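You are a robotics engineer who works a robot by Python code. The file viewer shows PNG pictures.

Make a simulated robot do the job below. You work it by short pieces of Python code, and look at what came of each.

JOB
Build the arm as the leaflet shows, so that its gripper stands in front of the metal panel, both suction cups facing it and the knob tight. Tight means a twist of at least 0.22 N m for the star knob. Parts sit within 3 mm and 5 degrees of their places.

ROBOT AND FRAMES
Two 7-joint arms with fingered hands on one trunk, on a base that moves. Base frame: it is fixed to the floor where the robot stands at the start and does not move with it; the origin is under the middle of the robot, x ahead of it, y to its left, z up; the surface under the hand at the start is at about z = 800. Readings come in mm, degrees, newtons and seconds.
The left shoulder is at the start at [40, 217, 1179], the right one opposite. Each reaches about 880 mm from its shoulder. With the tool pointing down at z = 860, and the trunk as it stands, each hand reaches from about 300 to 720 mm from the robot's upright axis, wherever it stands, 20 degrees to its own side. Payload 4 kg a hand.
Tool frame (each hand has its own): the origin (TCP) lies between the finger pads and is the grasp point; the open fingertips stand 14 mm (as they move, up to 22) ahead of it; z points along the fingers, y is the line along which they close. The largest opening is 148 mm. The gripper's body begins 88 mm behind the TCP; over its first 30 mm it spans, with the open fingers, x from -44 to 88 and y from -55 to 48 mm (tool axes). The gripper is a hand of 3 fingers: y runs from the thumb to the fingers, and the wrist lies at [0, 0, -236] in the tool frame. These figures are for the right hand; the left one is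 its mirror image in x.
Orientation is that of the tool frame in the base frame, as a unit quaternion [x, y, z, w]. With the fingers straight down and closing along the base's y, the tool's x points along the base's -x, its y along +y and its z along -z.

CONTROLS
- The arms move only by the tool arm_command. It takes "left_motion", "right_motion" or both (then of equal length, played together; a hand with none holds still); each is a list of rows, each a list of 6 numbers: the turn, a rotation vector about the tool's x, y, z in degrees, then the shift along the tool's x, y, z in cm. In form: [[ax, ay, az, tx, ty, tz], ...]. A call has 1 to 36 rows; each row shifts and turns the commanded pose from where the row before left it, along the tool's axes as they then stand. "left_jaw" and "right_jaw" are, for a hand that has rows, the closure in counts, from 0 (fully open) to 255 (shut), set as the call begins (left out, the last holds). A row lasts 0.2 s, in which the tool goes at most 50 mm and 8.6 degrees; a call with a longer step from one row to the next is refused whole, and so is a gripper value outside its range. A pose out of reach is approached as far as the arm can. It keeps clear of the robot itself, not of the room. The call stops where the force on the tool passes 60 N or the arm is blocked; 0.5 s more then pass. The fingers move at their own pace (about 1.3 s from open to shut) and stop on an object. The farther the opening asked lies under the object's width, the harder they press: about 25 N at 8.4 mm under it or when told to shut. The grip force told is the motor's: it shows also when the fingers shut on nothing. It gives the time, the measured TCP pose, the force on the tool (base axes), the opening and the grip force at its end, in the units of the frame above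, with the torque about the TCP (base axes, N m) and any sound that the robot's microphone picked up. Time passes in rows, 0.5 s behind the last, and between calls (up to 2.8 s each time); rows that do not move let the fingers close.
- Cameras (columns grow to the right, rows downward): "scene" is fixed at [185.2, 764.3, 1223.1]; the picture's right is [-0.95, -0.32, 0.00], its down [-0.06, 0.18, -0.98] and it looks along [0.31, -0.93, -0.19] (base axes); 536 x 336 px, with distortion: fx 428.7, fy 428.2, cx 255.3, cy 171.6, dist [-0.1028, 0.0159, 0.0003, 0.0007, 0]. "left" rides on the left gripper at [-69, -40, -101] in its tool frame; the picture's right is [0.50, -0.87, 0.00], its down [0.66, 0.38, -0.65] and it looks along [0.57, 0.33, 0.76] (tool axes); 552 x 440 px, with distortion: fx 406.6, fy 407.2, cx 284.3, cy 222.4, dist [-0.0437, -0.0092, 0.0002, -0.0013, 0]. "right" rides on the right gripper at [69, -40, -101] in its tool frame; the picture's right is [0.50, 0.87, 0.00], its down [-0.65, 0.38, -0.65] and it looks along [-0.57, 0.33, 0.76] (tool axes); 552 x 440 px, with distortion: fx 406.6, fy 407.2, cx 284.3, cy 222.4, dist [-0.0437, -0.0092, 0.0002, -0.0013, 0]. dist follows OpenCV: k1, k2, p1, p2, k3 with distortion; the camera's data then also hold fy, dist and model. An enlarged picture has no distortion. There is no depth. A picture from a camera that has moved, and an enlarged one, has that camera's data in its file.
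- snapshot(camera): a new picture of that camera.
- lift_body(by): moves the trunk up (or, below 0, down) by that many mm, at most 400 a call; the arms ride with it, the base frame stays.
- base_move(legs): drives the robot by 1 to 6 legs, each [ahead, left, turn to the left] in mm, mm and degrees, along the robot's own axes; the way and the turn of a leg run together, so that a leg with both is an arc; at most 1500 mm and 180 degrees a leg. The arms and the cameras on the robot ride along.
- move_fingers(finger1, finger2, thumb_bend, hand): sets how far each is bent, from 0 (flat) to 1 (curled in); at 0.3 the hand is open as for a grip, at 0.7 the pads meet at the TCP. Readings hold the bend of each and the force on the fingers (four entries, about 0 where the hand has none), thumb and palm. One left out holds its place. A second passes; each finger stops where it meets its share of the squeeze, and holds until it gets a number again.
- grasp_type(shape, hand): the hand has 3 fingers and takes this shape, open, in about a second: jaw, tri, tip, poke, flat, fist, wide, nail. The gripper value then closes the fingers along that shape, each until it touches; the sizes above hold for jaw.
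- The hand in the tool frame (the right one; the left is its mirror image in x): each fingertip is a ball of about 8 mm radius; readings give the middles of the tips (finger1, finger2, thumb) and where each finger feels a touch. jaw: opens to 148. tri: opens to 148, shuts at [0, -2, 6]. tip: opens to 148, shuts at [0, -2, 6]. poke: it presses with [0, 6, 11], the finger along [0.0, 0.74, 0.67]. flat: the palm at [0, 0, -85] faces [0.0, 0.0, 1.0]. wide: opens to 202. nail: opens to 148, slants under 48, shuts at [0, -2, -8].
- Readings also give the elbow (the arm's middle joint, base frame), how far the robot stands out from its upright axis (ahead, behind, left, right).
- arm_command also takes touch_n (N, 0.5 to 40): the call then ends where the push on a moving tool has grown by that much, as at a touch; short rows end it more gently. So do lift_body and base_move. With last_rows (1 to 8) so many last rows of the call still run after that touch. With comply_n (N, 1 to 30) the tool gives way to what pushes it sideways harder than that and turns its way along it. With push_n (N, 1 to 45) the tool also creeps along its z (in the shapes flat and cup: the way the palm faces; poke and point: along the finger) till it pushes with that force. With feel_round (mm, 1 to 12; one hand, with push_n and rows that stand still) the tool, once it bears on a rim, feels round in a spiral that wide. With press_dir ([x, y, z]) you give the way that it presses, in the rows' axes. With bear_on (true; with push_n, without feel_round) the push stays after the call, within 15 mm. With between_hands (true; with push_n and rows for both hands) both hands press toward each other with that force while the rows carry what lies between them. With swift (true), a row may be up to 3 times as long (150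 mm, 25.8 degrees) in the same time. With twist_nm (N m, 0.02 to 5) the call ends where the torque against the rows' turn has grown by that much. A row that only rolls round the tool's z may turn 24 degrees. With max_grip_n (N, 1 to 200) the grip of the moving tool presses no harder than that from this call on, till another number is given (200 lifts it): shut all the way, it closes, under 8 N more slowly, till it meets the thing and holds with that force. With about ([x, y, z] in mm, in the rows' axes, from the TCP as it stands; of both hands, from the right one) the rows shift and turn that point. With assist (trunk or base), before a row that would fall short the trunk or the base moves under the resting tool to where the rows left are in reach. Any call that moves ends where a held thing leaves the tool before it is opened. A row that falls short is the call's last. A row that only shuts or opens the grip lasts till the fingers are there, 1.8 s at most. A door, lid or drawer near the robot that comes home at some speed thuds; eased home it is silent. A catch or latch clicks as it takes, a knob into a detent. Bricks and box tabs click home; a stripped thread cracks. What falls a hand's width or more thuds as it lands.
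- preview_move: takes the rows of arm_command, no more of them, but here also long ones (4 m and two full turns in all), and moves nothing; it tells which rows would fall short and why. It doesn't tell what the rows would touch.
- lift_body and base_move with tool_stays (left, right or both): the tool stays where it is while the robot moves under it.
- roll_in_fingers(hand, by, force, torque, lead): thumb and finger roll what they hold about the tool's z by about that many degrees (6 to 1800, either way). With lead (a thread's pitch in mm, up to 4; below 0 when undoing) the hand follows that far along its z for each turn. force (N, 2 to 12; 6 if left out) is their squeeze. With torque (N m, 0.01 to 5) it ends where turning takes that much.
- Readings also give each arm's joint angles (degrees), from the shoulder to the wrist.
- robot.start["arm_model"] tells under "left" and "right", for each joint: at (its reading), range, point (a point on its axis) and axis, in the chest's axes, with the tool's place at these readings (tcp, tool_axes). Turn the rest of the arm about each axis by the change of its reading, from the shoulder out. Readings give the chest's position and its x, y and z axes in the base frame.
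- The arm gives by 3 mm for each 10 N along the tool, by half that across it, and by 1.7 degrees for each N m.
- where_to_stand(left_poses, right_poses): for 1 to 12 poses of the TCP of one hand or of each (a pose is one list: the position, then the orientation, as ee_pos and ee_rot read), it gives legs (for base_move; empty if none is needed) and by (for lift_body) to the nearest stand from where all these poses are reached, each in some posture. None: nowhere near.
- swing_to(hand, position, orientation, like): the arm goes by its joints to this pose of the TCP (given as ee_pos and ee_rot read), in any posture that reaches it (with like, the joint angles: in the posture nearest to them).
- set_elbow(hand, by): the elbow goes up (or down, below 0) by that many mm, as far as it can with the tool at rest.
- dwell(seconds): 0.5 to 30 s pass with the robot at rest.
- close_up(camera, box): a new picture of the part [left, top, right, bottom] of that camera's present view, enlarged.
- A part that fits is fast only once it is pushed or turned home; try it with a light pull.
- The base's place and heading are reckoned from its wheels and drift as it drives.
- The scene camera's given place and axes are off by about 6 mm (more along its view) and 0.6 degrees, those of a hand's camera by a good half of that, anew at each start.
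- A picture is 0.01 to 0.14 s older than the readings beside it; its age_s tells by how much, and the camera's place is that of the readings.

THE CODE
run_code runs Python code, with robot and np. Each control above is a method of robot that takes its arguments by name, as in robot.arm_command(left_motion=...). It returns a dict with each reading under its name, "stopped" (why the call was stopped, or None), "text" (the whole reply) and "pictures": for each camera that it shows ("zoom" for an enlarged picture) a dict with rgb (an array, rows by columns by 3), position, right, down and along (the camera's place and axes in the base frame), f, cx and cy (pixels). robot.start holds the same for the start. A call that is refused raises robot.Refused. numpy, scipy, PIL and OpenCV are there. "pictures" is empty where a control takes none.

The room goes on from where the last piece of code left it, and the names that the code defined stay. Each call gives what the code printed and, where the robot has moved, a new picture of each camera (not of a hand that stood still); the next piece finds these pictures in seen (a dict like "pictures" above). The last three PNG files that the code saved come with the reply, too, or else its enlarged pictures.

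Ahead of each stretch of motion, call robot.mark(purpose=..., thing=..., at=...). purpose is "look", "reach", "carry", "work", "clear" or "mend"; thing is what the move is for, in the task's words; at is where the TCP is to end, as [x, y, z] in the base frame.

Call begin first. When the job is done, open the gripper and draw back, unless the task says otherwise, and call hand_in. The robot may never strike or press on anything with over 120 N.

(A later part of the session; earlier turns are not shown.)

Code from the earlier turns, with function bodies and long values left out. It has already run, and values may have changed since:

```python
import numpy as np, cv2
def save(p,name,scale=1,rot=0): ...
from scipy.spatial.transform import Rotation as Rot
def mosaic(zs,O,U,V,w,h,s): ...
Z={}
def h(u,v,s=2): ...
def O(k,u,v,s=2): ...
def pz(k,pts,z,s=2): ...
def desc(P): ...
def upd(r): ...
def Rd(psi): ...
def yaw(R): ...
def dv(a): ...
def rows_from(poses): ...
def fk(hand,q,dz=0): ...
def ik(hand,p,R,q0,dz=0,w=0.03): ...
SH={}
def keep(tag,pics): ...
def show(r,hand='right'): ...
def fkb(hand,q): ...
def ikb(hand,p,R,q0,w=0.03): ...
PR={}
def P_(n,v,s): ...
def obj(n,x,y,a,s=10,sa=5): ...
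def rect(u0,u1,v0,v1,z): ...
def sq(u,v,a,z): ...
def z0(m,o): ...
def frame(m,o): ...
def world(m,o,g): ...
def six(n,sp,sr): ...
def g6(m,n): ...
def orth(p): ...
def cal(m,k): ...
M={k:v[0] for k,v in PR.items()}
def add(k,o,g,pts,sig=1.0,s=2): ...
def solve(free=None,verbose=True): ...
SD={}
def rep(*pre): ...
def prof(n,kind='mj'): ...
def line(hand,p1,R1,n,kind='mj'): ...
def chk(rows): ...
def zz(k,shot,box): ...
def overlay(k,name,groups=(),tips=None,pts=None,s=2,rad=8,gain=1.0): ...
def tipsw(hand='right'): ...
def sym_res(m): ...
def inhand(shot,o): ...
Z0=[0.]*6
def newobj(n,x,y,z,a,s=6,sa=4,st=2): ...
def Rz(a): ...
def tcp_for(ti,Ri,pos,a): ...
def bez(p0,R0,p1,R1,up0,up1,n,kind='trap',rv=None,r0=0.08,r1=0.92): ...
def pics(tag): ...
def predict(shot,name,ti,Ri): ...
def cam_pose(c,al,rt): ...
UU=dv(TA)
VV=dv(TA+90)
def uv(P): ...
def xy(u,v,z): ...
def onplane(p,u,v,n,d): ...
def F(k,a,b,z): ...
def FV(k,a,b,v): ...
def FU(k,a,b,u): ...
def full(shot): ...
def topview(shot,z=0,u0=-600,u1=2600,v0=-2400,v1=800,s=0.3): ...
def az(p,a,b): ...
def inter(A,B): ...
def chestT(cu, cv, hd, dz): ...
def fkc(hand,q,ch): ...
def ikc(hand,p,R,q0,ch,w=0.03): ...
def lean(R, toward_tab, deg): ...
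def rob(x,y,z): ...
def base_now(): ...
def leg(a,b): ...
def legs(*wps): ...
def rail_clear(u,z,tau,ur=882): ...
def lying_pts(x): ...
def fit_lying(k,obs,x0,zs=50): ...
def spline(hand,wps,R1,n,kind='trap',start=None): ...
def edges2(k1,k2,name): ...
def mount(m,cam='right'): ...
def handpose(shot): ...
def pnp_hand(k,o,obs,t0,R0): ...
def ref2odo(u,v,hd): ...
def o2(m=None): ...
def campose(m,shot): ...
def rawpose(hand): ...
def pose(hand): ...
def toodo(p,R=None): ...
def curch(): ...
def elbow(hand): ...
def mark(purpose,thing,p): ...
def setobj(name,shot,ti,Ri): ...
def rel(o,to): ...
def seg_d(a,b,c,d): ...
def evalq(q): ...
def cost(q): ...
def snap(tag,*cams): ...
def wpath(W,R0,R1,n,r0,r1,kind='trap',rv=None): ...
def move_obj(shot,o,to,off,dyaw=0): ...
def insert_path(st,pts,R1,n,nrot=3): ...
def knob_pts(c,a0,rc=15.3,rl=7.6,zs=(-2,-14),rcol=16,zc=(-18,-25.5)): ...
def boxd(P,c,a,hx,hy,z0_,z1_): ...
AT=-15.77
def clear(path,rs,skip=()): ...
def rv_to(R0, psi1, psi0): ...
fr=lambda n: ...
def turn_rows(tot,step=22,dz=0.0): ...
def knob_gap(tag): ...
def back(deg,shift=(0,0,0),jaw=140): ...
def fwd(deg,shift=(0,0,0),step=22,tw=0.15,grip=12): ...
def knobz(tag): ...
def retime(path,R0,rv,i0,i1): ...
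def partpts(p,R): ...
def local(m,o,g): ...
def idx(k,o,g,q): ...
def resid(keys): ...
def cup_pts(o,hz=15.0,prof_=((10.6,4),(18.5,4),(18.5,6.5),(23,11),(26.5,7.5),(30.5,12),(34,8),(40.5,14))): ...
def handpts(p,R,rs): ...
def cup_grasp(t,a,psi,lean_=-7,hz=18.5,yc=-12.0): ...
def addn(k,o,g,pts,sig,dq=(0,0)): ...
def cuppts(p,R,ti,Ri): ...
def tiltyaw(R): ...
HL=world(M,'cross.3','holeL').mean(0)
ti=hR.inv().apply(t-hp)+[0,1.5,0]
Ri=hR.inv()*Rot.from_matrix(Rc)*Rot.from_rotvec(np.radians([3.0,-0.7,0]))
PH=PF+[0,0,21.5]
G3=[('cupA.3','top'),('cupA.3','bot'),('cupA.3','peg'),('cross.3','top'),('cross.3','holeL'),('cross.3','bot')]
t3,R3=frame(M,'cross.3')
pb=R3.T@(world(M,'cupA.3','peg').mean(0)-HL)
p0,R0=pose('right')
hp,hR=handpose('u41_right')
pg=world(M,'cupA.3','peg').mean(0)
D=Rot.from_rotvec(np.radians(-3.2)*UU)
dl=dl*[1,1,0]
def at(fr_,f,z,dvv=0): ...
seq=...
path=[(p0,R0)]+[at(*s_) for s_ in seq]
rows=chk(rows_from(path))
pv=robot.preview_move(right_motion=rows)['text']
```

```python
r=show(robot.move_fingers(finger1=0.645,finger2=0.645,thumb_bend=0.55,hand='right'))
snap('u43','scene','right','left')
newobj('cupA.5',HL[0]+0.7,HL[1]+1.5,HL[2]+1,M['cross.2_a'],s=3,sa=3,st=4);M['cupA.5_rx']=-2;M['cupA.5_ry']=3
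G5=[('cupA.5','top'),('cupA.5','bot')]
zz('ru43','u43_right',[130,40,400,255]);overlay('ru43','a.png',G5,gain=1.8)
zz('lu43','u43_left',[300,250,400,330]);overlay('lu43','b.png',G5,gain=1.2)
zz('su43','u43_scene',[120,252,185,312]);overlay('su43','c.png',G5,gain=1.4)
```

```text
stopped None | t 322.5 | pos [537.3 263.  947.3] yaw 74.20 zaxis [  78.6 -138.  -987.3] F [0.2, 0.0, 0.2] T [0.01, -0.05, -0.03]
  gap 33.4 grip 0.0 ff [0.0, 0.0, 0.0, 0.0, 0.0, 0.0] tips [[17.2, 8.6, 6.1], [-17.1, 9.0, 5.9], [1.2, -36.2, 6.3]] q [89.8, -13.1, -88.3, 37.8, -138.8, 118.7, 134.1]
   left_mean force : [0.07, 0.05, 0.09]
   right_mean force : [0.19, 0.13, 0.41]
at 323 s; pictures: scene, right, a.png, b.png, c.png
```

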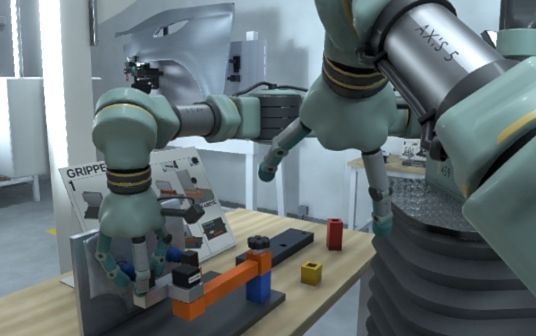

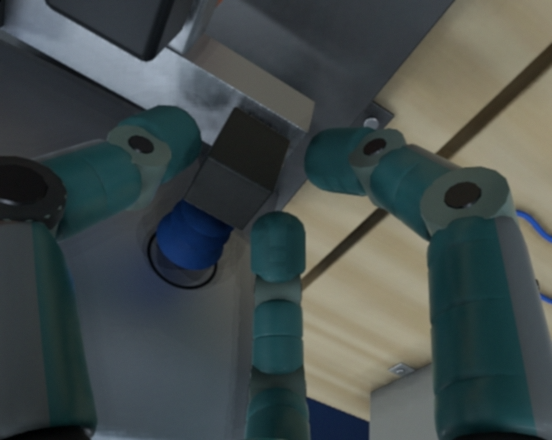

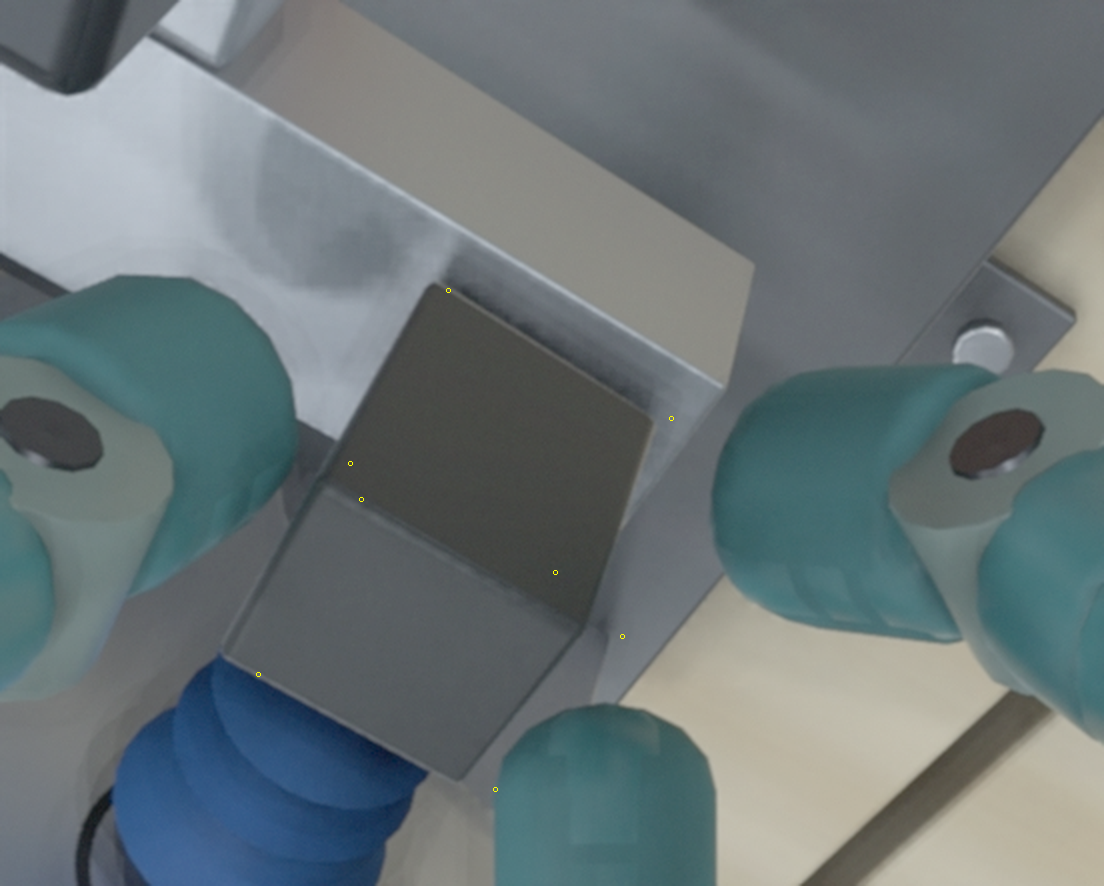

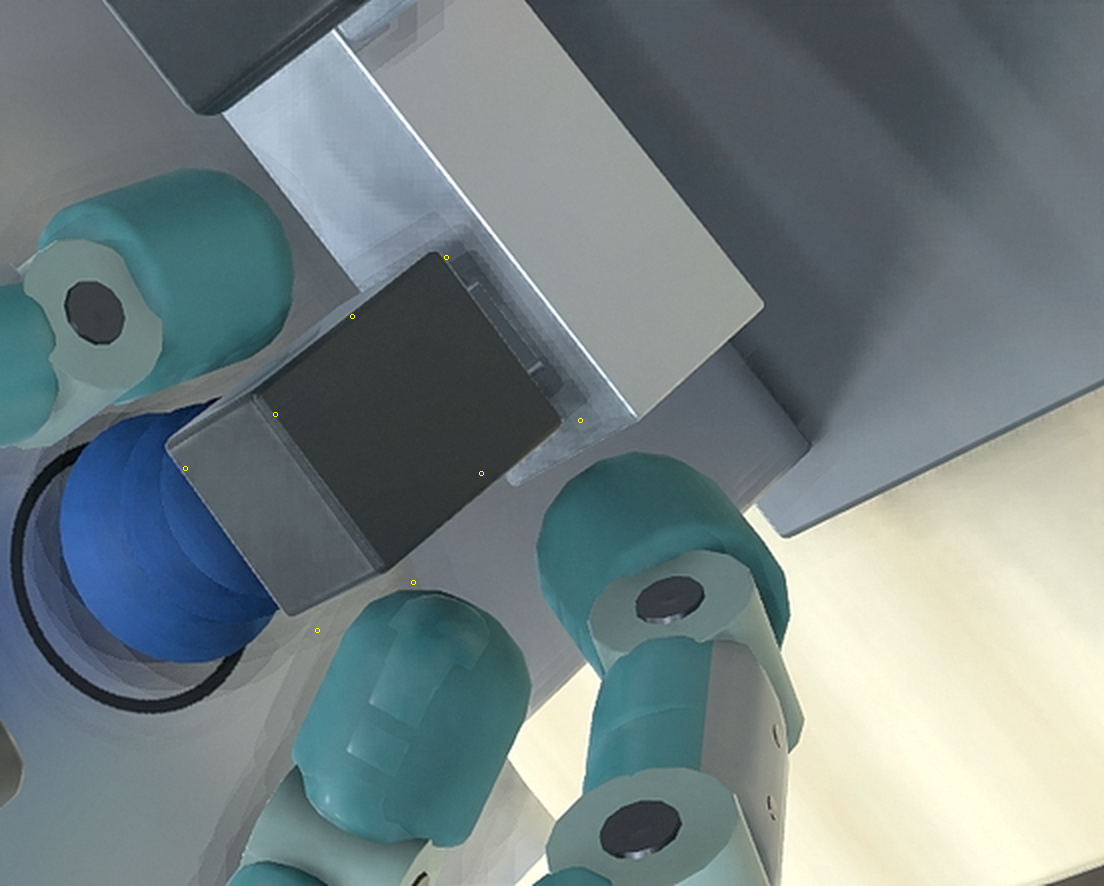

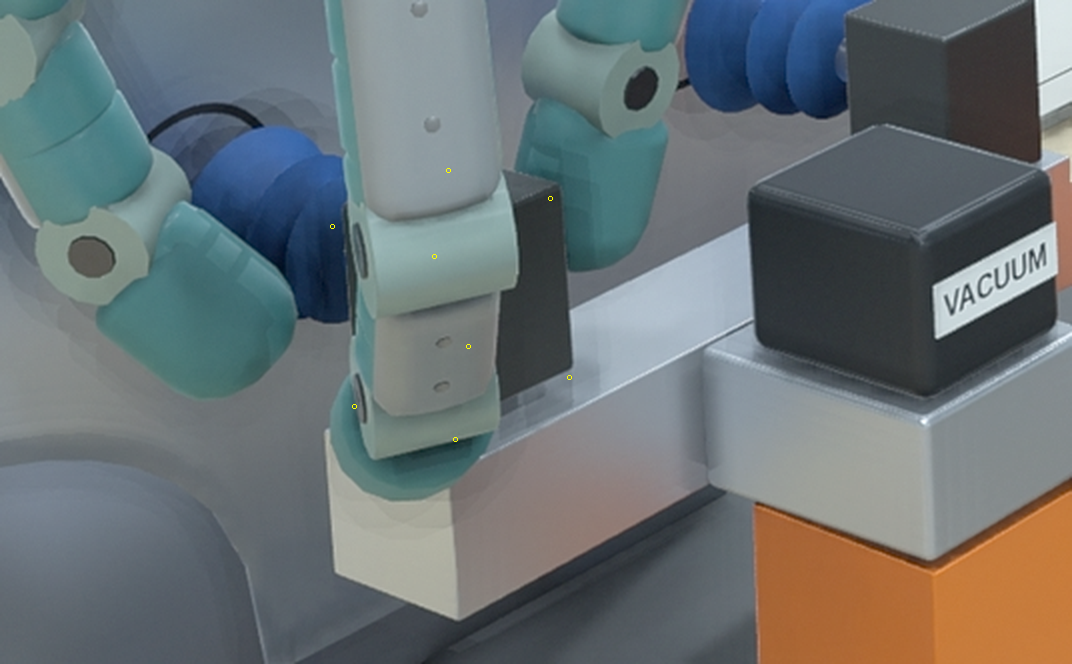

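```python
addn('ru43','cupA.5','top',[(324,479),(585,627),(459,785),(219,654)],1.4,(-37,-14))
addn('ru43','cupA.5','bot',[(432,281),(656,419)],1.5,(-16,-5))
addn('lu43','cupA.5','top',[(254,395),(386,568),(291,617),(164,446)],1.2,(-24,-17));addn('lu43','cupA.5','bot',[(434,249),(563,425)],1.2,(-14,-2))
addn('su43','cupA.5','top',[(559,183)],1.2,(9,-15));addn('su43','cupA.5','bot',[(573,367)],1.2,(4,-10))
for i in range(3): PR['u43_right_p%d'%i]=(0,1.5);PR['u43_left_p%d'%i]=(0,1.0)
solve(free=lambda n:n.startswith(('u43_','cupA.5')),verbose=False);resid(('ru43','lu43','su43'))
rel('cupA.5','post')
hp,hR=handpose('u43_right');top=world(M,'cupA.5','top').mean(0);print('top',uv(top),'in tool',hR.inv().apply(top-hp),uv(hp))
p0,R0=pose('right');off=p0-hp
D=Rot.from_rotvec(np.radians(8.0)*UU);R1=D*R0;print(uv(R1.as_matrix()[:,2]).round(3).tolist())
tool_th=np.array([0,-37.0,6.3])
aim=top+1.0*UU+1.0*VV+[0,0,11.5]
P1=aim-(D*hR).apply(tool_th)+off;print(uv(P1))
zt_=P1[2]-p0[2];dh=(P1-p0)*[1,1,0]
seq=[(4,0,0),(12,0,0),(22,0,0.0),(zt_,0.03,0.1),(zt_+4,0.3,0.35),(zt_+5,0.7,0.7),(zt_+3,0.97,0.95),(zt_,1,1)]
path=[(p0,R0)]+[(p0+[0,0,z]+dh*f,Rot.from_rotvec(D.as_rotvec()*g)*R0) for z,f,g in seq]
path+=[(P1-[0,0,1.6*i]+min(i,6)*0.2*VV,R1) for i in range(1,16)]
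rows=chk(rows_from(path));clear(path,(19,19,36));print(zt_)
OBL=(top,AT,11,11,top[2]-28,top[2]);print([round(float(boxd(handpts(p,R,(19,19,36)),*OBL).min()),1) for p,R in [(p-off,R) for p,R in path[:10]]])
print(robot.preview_move(right_motion=rows)['text'][:300])
```

```text
lu43 cupA.5 bot 3 [-0.4 -2.8]
cupA.5 in post [ 42.6 249.4 113.7] rot [1.16, 2.91, -0.68]
top [446.9 380.1 956.8] in tool [ -1.  -17.5  -7.2] [446.6 396.7 947.7]
[0.113, 0.027, -0.993]
[446.2 420.3 975.3]
rows 23 max turn 2.8 max step 10.0
{'panel': (4.4, 5), 'box': (14.2, 0), 'stem': (21.1, 0), 'bar': (9.4, 0)}
27.96143965219585
[0.9, 0.9, 0.9, 6.1, 10.4, 11.3, 10.4, 7.1, 3.9, 2.3]
every row is in reach
right fingertips at the last pose, as now bent (base frame): [[628.0, 277.0, 945.0], [659.0, 265.0, 949.0], [628.0, 229.0, 945.0]]
at 323 s; pictures: scene
```

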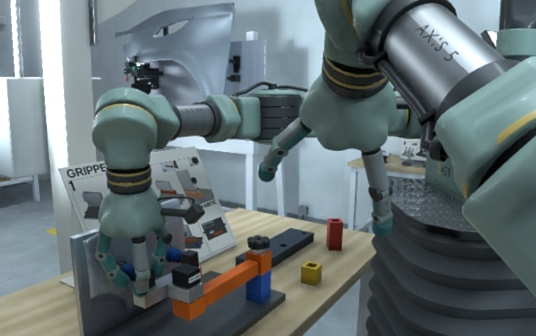

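```python
path=[(p-(2.0*VV if 1<=i<=4 else 0),R) for i,(p,R) in enumerate(path)]
rows=chk(rows_from(path))
mark('work','suction cup',P1-[0,0,9])
r=show(robot.arm_command(right_motion=rows+[Z0,Z0],touch_n=17.5))
print('z from start',pose('right')[0][2]-p0[2])
snap('u44','scene','right','left')
zz('ru44','u44_right',[60,0,330,215]);overlay('ru44','a.png',gain=1.8)
zz('lu44','u44_left',[300,250,400,330]);overlay('lu44','b.png',gain=1.2)
zz('su44','u44_scene',[120,245,220,330]);overlay('su44','c.png',[('beam.6','stop'),('beam.6','sbot')],gain=1.4)
```

```text
rows 23 max turn 2.8 max step 10.0
stopped stopped in row 21 (right hand): the force on the tool changed by as much as was asked; the commanded pose now lies on the row's line, as far along as the tool got | t 327.8 | pos [542.7 284.5 968.1] yaw 74.08 zaxis [ 113.2  -11.7 -993.5] F [0.9, 1.9, 4.5] T [-0.08, 0.08, -0.04]
  gap 33.3 grip 1.5 ff [0.0, 0.0, 0.1, 0.0, 3.7, 0.1] tips [[16.1, 9.5, 6.4], [-17.1, 9.0, 5.9], [1.2, -36.2, 6.3]] q [90.3, -11.1, -83.6, 41.9, -138.3, 113.5, 139.5]
   right_touch : [None, None, [5.4, -39.0, 14.9]]
   right joints allow a turn about the tool's z of : [40.0, -320.0]
   heard : snap
   stopped in row 21 (right hand) : the force on the tool changed by as much as was asked; the commanded pose now lies on the row's line, as far along as the tool got
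z from start 20.800000000000068
at 328 s; pictures: scene, right, a.png, b.png, c.png
```

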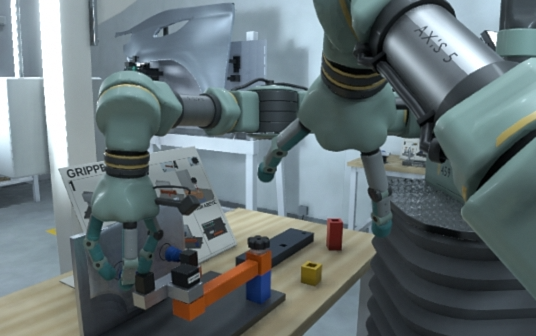

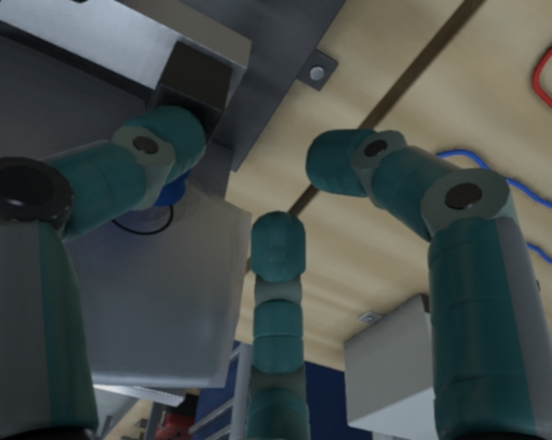

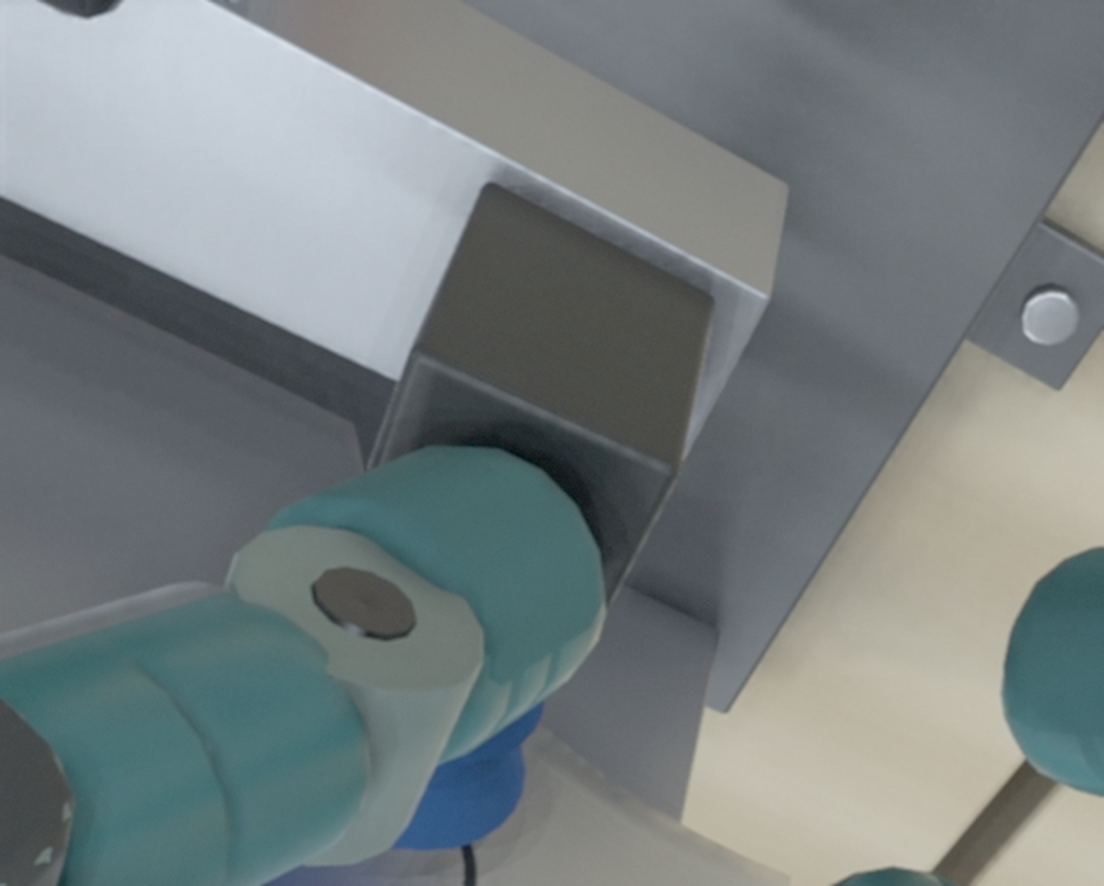

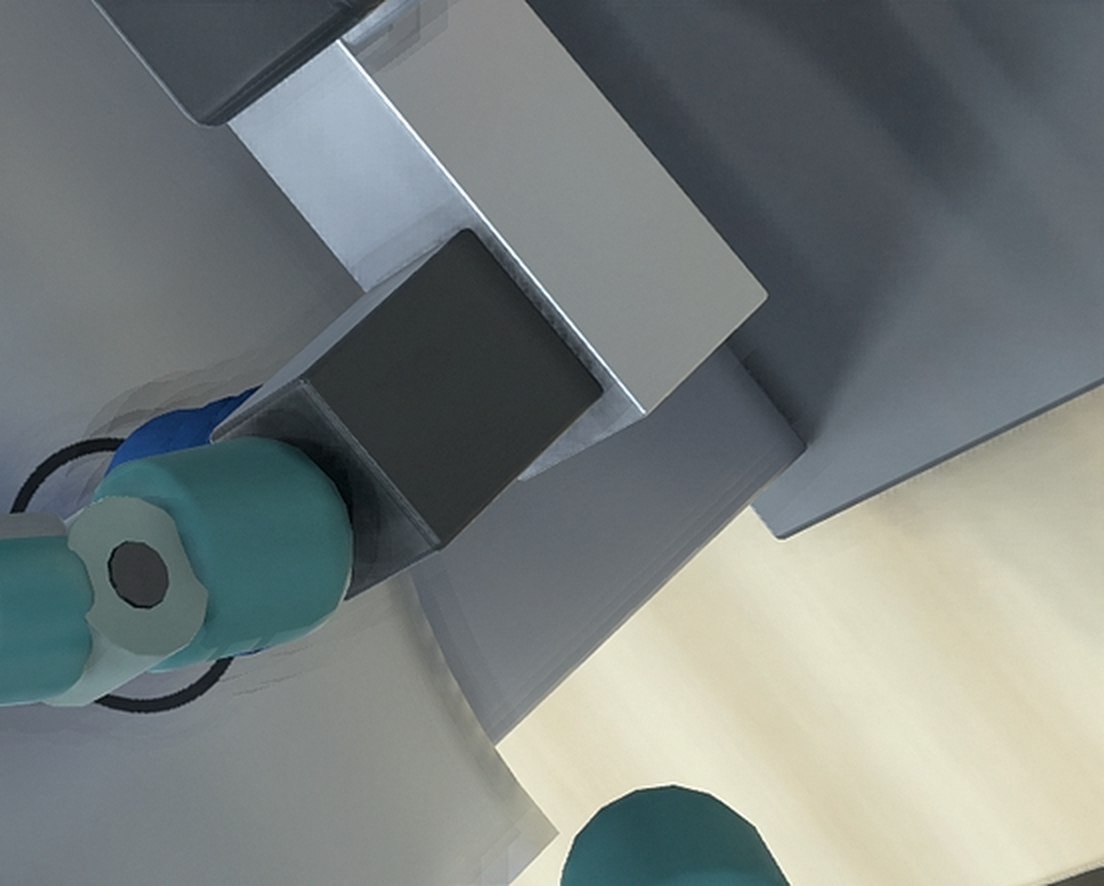

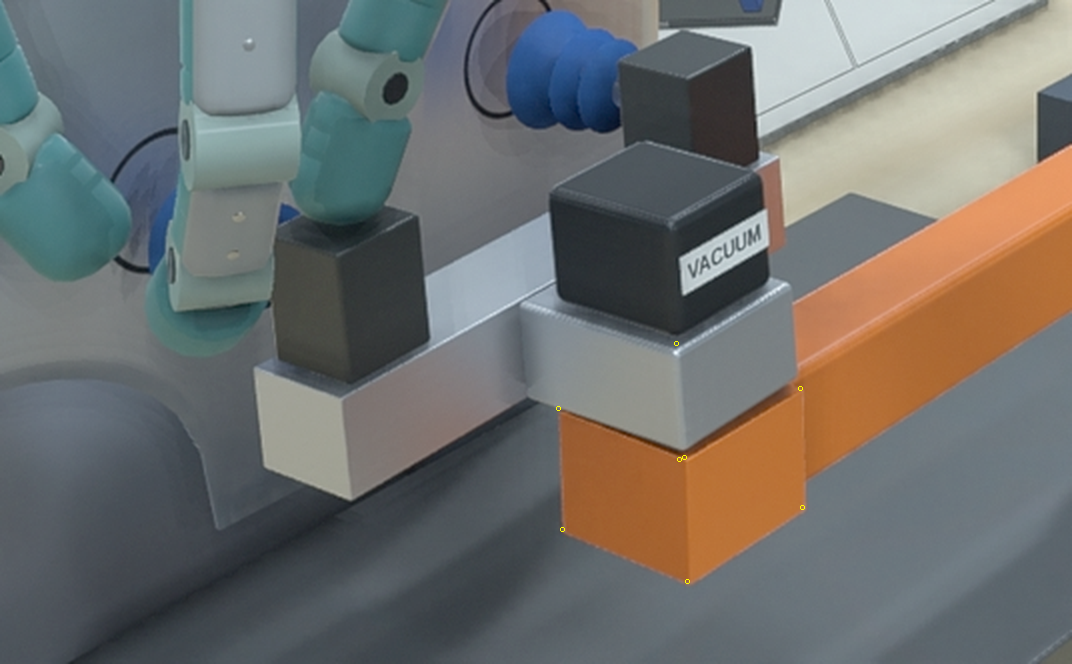

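```python
p0,R0=pose('right')
aimb=xy(402.0,331.0,951.5+11.5+10)
Pb=aimb-R0.apply(tool_th);print(uv(Pb),uv(p0))
path=bez(p0,R0,Pb,R0,32,14,8,kind='mj');rows=chk(rows_from(path));clear(path,(19,19,36))
mark('reach','cross piece',Pb-[0,0,12])
r=show(robot.arm_command(right_motion=rows))
snap('u45','scene','right','left')
zz('su45','u45_scene',[120,245,220,330]);overlay('su45','a.png',[('beam.6','stop'),('beam.6','sbot'),('cross.2','top'),('cross.2','bot')],gain=1.4)
zz('lu45','u45_left',[270,165,400,305]);overlay('lu45','b.png',gain=1.0)
```

```text
[401.4 367.9 980. ] [445.1 421.2 968.1]
rows 8 max turn 0.0 max step 16.2
{'panel': (7.6, 0), 'box': (14.3, 8), 'bar': (27.9, 0)}
stopped None | t 329.9 | pos [487.3 242.4 977.1] yaw 74.00 zaxis [ 116.2   -2.1 -993.2] F [0.3, -0.6, -0.9] T [0.02, 0.04, 0.0]
  gap 33.0 grip 0.0 ff [0.0, 0.0, 0.0, 0.0, 0.0, 0.0] tips [[16.1, 9.5, 6.4], [-17.1, 9.0, 5.9], [-0.2, -35.2, 6.8]] q [89.5, 0.8, -82.8, 73.8, -140.1, 119.5, 155.8]
   right joints allow a turn about the tool's z of : [30.0, -340.0]
at 330 s; pictures: scene, right, a.png, b.png
```

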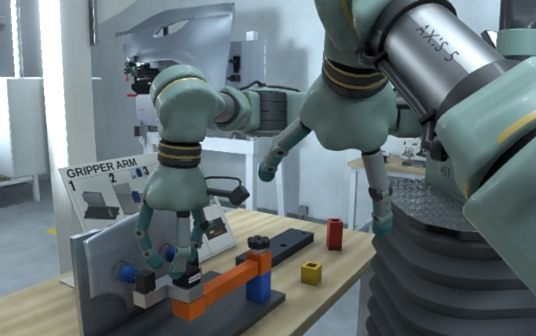

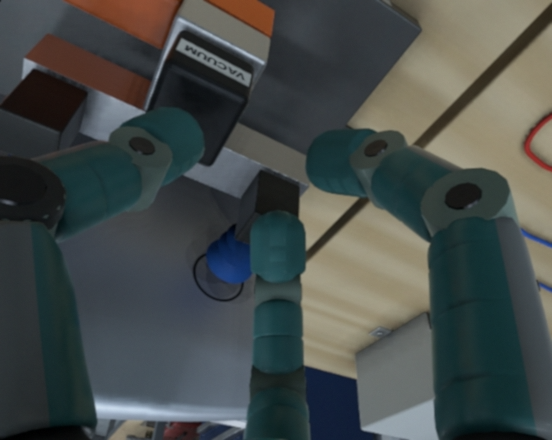

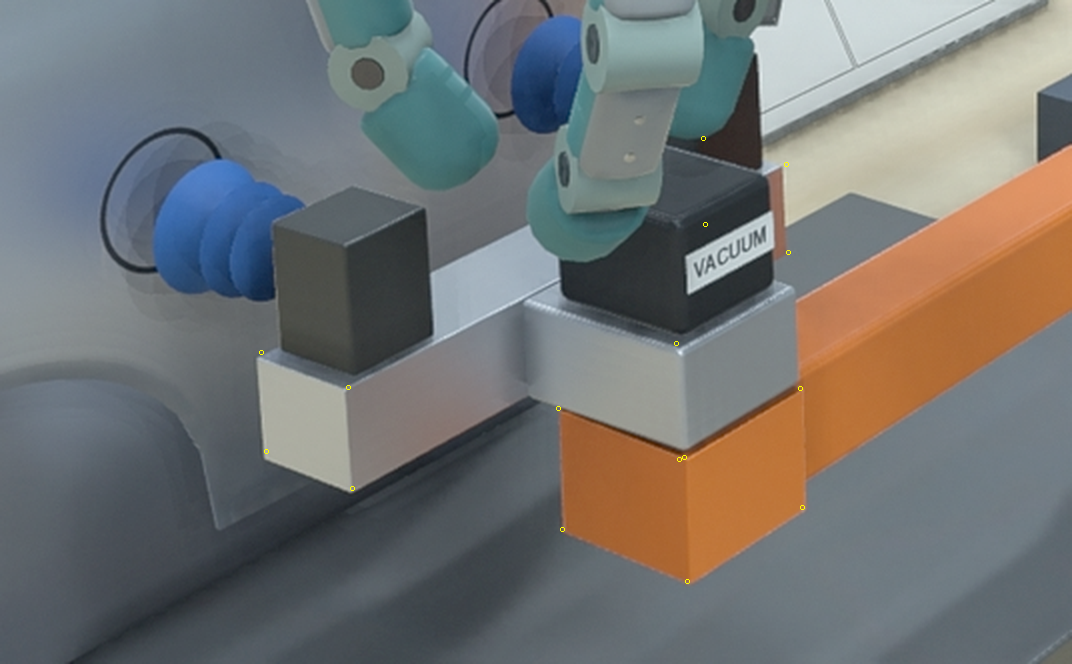

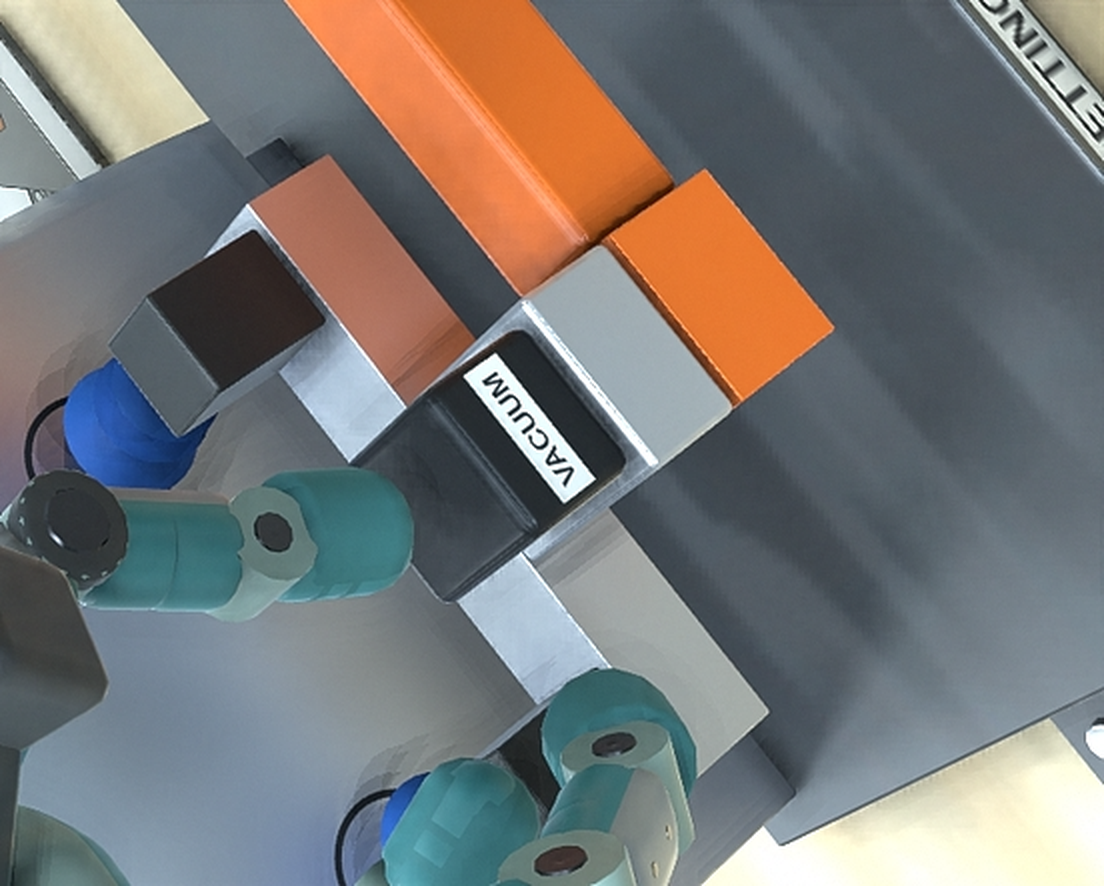

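```python
p0,R0=pose('right')
zs=[2.5,6]+[6+1.6*i for i in range(1,11)]
path=[(p0,R0)]+[(p0-[0,0,z],R0) for z in zs]
mark('work','cross piece',p0-[0,0,11])
r=show(robot.arm_command(right_motion=chk(rows_from(path))+[Z0,Z0],touch_n=17.5))
print('went',p0[2]-pose('right')[0][2])
snap('u46','scene','left')
zz('su46','u46_scene',[120,245,220,330]);overlay('su46','a.png',[('beam.6','stop'),('beam.6','sbot'),('cross.2','top'),('cross.2','bot')],gain=1.4)
```

```text
rows 12 max turn 0.0 max step 3.5
stopped stopped in row 13 (right hand): the force on the tool changed by as much as was asked; the commanded pose now lies on the row's line, as far along as the tool got | t 333.1 | pos [486.  244.9 968.2] yaw 74.04 zaxis [ 110.   -23.4 -993.7] F [0.1, 1.5, 4.6] T [-0.13, 0.1, -0.05]
  gap 34.1 grip 2.0 ff [0.1, 0.1, 0.0, 0.1, 4.4, 0.1] tips [[16.1, 9.5, 6.4], [-17.1, 9.0, 5.9], [0.6, -37.1, 5.5]] q [89.0, 0.0, -83.8, 72.4, -140.0, 119.4, 155.4]
   right_touch : [None, None, [5.0, -39.6, 15.4]]
   right joints allow a turn about the tool's z of : [30.0, -340.0]
   stopped in row 13 (right hand) : the force on the tool changed by as much as was asked; the commanded pose now lies on the row's line, as far along as the tool got
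went 8.899999999999977
at 333 s; pictures: scene, right, a.png
```

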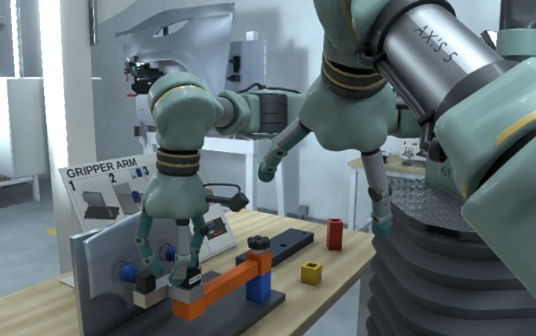

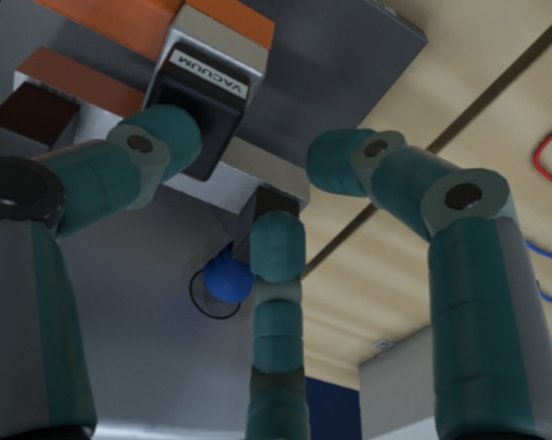

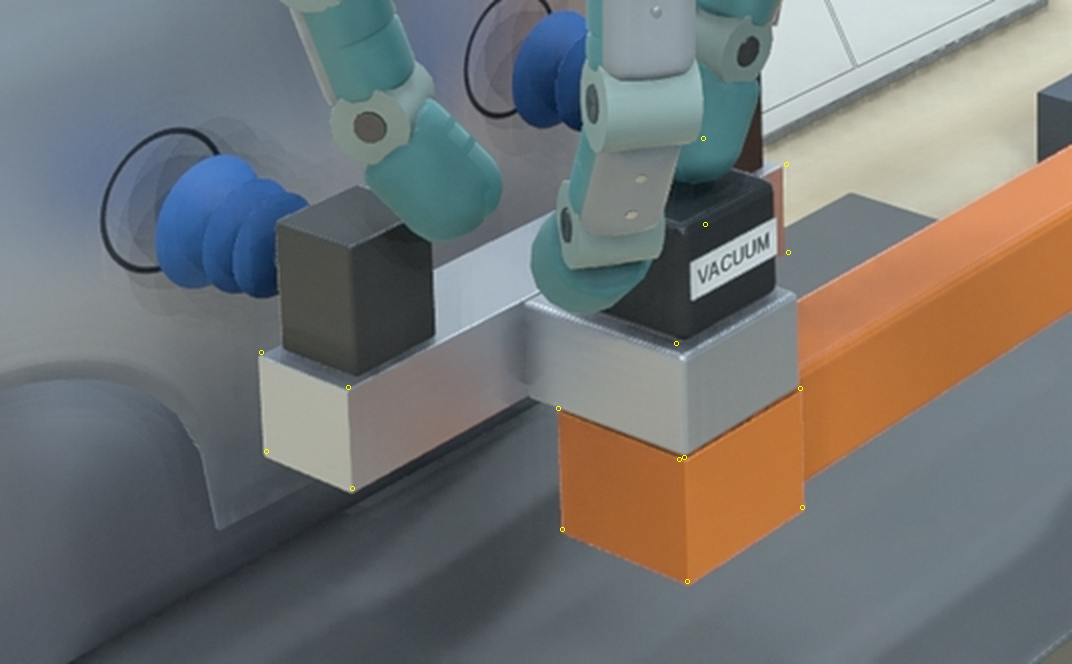

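```python
p0,R0=pose('right')
p1=p0+[0,0,52]-12*UU-14*VV
path=bez(p0,R0,p1,Rz(6)*R0,25,np.array([0,0,-8.])+5*UU+6*VV,6,kind='mj',r0=0.3,r1=1.0);rows=chk(rows_from(path));clear(path,(19,19,36))
mark('clear','cross piece',p1)
r=show(robot.arm_command(right_motion=rows))
p0,R0=pose('right');p2=xy(325,130,1085)
T0,y0=tiltyaw(R0);print(y0)
W=wpath([p0,(p0+p2)/2+[0,0,12],p2],R0,Rd(150),14,0.0,1.0)
W=[(p,Rot.from_rotvec(T0*(1-s_))*Rd(y0+(150-y0)*s_)) for (p,_),s_ in zip(W,np.r_[0,prof(14,'trap')])]
rows=chk(rows_from(W));clear(W,(82,82,82));print(robot.preview_move(right_motion=rows)['text'][:120])
print('left hand',uv(pose('left')[0]),min(np.linalg.norm(handpts(p,R,(82,82,82))[:,None,:3]-np.array(tipsw('left'))[None],axis=2).min() for p,R in W))
```

```text
rows 6 max turn 2.1 max step 14.1
{'box': (3.0, 0), 'stem': (28.5, 0), 'bar': (32.6, 0)}
stopped None | t 334.8 | pos [ 470.5  233.4 1017.4] yaw 80.11 zaxis [ 117.6   -5.9 -993. ] F [-0.3, -0.7, -0.6] T [-0.02, -0.01, 0.01]
  gap 36.5 grip 0.0 ff [0.0, 0.0, 0.1, 0.1, 0.0, 0.0] tips [[16.1, 9.5, 6.4], [-17.1, 9.0, 5.9], [0.0, -39.2, 7.5]] q [94.3, 2.3, -82.7, 78.7, -136.6, 122.6, 151.8]
   right joints allow a turn about the tool's z of : [30.0, -330.0]
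80.05734519840486
rows 14 max turn 6.4 max step 22.2
{}
every row is in reach
right fingertips at the last pose, as now bent (base frame): [[411.0, 22.0, 1078.0], [430.0, 49.0,
left hand [ 166.9  322.3 1132.6] 79.97508672868217
at 335 s; pictures: scene, right
```

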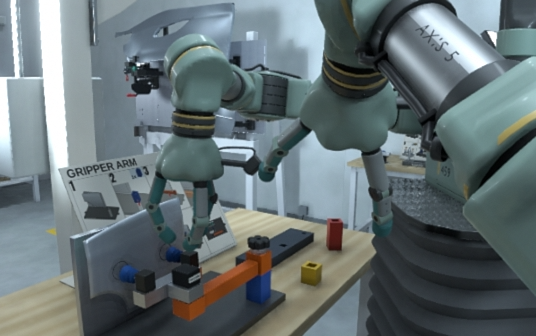

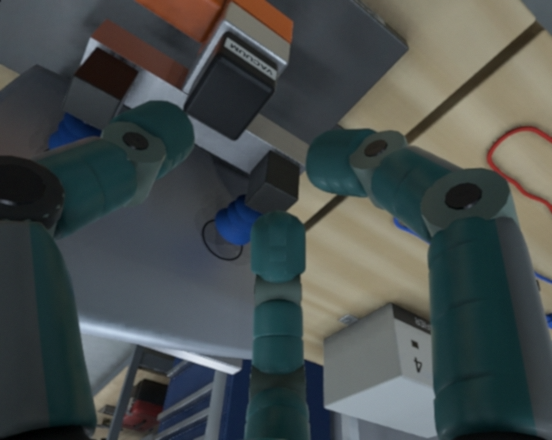

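```python
snap('u47','scene','left','right')
t2,R2=frame(M,'cross.2');newobj('cross.4',t2[0]+0.2,t2[1],t2[2]+0.5,M['cross.2_a'],s=2,sa=2,st=3);M['cross.4_ry']=1.6
newobj('beam.7',423.2,17.0,876.0,74.1,s=0.4,sa=1,st=0.4)
for n,g in (('cupB.7','holeR'),('cupA.7','holeL')):
    c=world(M,'cross.4',g).mean(0);newobj(n,c[0],c[1],c[2]+0.3,M['cross.2_a'],s=2,sa=2,st=3);M[n+'_ry']=1.6
G=[('cross.4',g) for g in ('top','bot')]+[('beam.7',g) for g in('stop','sbot')]+[(o,g) for o in('cupA.7','cupB.7') for g in('top','bot')]
zz('su47','u47_scene',[120,245,220,330]);overlay('su47','a.png',G,gain=1.4)
zz('lu47','u47_left',[255,165,400,315]);overlay('lu47','b.png',G,gain=1.0)
zz('su47k','u47_scene',[240,210,300,260]);edges2('su31','su47k','c.png')
```

```text
at 335 s; pictures: a.png, b.png, c.png
```

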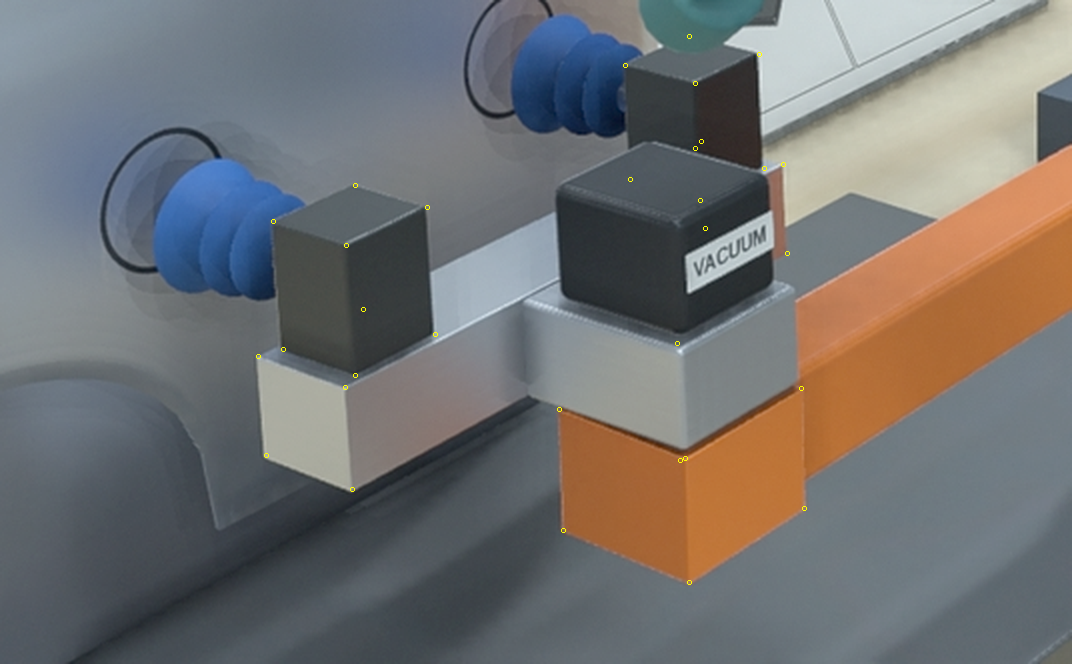

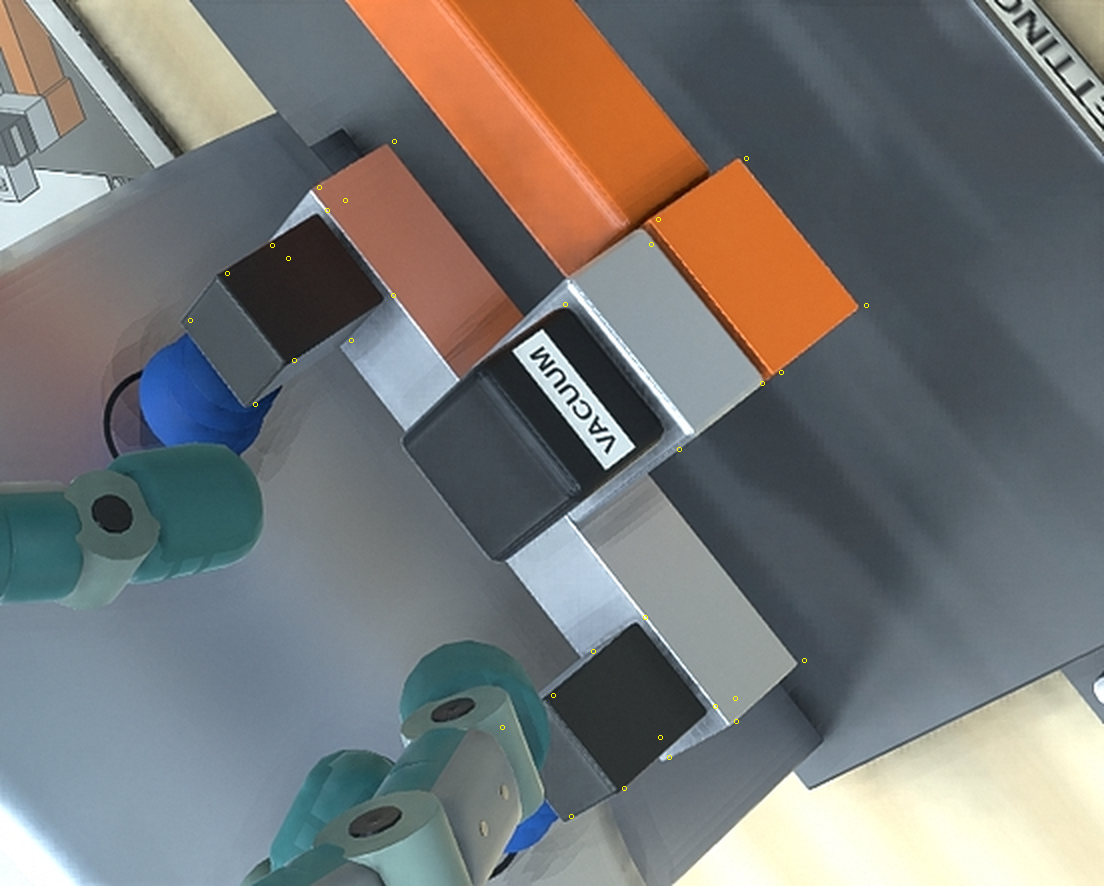

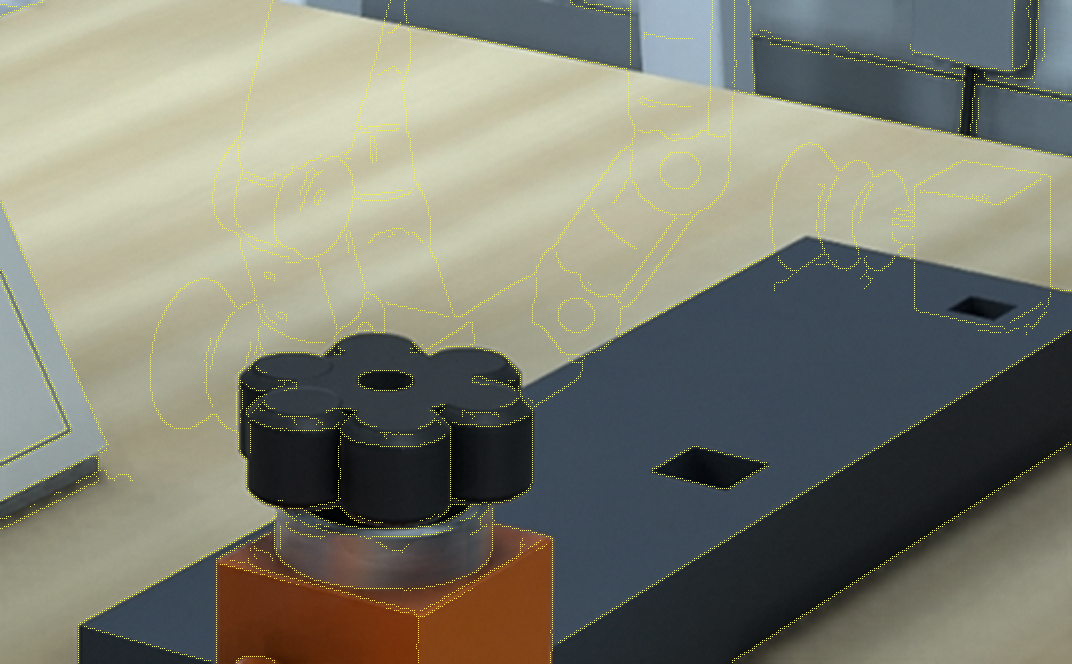

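```python
add('su47','cross.4','top',[(257,356),(345,388),(783,165)],1.0);add('su47','cross.4','bot',[(264,457),(353,490),(786,254)],1.0)
add('su47','beam.7','stop',[(559,409),(685,458),(801,388)],1.0);add('su47','beam.7','sbot',[(563,531),(689,582),(804,508)],1.0)
add('su47','cupA.7','top',[(273,222),(353,186),(426,208),(345,246)],1.2);add('su47','cupA.7','bot',[(281,349),(353,375),(434,334)],1.2)
add('su47','cupB.7','top',[(624,66),(695,83),(758,55)],1.2);add('su47','cupB.7','bot',[(763,168)],1.2)
dq=(-7,1)
addn('lu47','cross.4','top',[(313,190),(729,724),(661,760)],1.0,dq);addn('lu47','cross.4','bot',[(387,143),(797,662)],1.0,dq)
addn('lu47','beam.7','sbot',[(739,158),(859,306)],1.0,dq);addn('lu47','beam.7','stop',[(650,220),(773,374)],1.0,dq)
addn('lu47','cupB.7','top',[(218,275),(286,362),(248,407),(182,323)],1.2,dq);addn('lu47','cupB.7','bot',[(319,212),(385,298)],1.2,dq)
addn('lu47','cupA.7','top',[(544,696),(617,790),(565,821)],1.2,dq);addn('lu47','cupA.7','bot',[(638,621),(707,709)],1.2,dq)
for i in range(3): PR['u47_left_p%d'%i]=(0,1.5)
solve(free=lambda n:n.startswith(('u47_left','beam.7','cross.4','cupA.7','cupB.7')),verbose=False);resid(('su47','lu47'))
rel('beam.7','post');rel('cross.4','beam.7');rel('cross.4','post');rel('cupA.7','cross.4');rel('cupB.7','cross.4');rel('cupA.7','post');rel('cupB.7','post')
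zz('su47m','u47_scene',[235,195,325,265]);edges2('su20','su47m','a.png')
p0,R0=pose('right');p2=xy(352,110,1085)
W=wpath([p0,(p0+p2)/2+[0,0,12]+8*UU,p2],R0,Rd(150),14,0.0,1.0)
W=[(p,Rot.from_rotvec(T0*(1-s_))*Rd(y0+(150-y0)*s_)) for (p,_),s_ in zip(W,np.r_[0,prof(14,'trap')])]
rows=chk(rows_from(W));clear(W,(82,82,82));pv=robot.preview_move(right_motion=rows)['text'];print(pv[:40])
print(min(np.linalg.norm(handpts(p,R,(82,82,82))[:,None,:3]-np.array(tipsw('left'))[None],axis=2).min() for p,R in W))
```

```text
beam.7 in post [-0.  -0.1 60.2] rot [0.05, 0.07, 89.88]
cross.4 in beam.7 [199.9  -1.2  28.3] rot [1.24, 1.08, -89.96]
cross.4 in post [  1.6 199.9  88.5] rot [0.1, 1.55, -0.08]
cupA.7 in cross.4 [39.6 50.  21.9] rot [-0.0, -0.31, 0.64]
cupB.7 in cross.4 [ 39.3 -49.9  22.1] rot [0.03, 0.03, 0.5]
cupA.7 in post [ 41.8 249.8 109.4] rot [0.1, 1.24, 0.56]
cupB.7 in post [ 41.4 149.9 109.4] rot [0.13, 1.57, 0.42]
rows 14 max turn 6.4 max step 23.5
{}
every row is in reach
right fingertips a
84.91287980582784
at 335 s; pictures: scene, a.png
```

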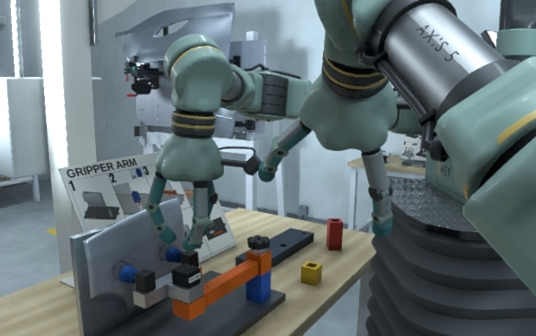

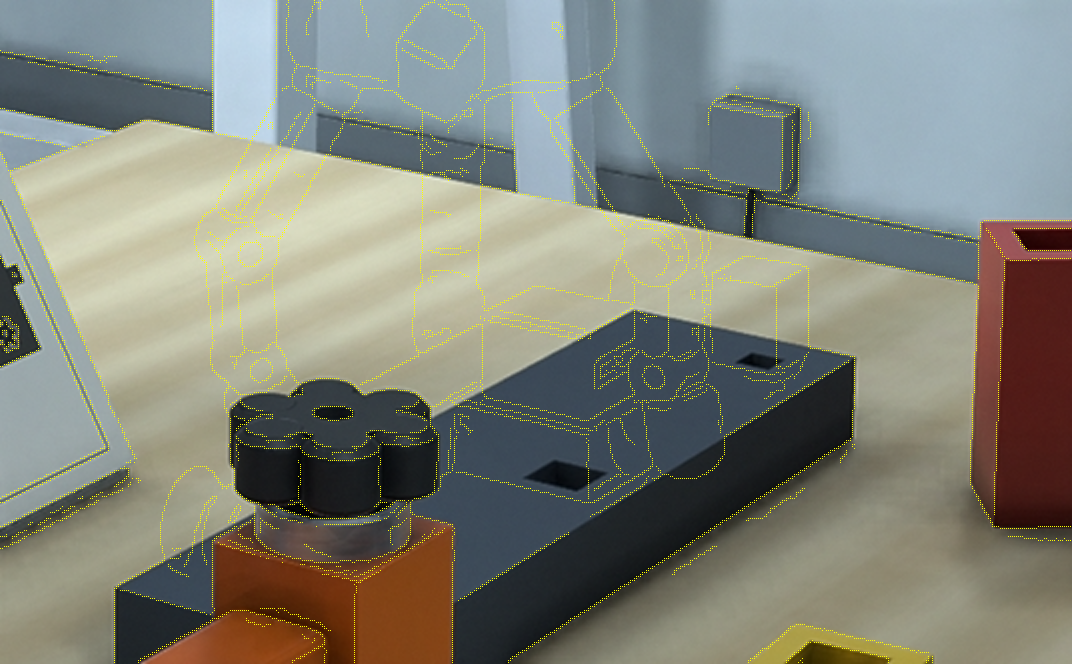

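```python
mark('clear','gripper arm',p2)
r=show(robot.arm_command(right_motion=rows,right_jaw=0))
snap('u48','scene','left')
zz('su48','u48_scene',[60,185,380,336]);save(Z['su48'],'a.png',2)
zz('su48b','u48_scene',[120,245,220,330]);edges2('su47','su48b','b.png')
save(SH['u48_left']['p'],'c.png',2,rot=-120)
```

```text
stopped None | t 338.5 | pos [ 368.4    8.9 1082.6] yaw 150.16 zaxis [   -3.8     2.3 -1000. ] F [-0.9, -0.4, 1.4] T [0.0, 0.02, 0.0]
  gap 146.0 grip 0.1 ff [0.0, 0.0, 0.0, 0.1, 0.0, 0.0] tips [[70.3, 41.3, 6.3], [-70.6, 41.0, 6.9], [0.2, -81.6, 4.8]] q [104.3, 35.3, -78.0, 125.5, -111.2, 122.9, 98.9]
   right joints allow a turn about the tool's z of : [90.0, -270.0]
at 338 s; pictures: scene, right, a.png, b.png, c.png
```

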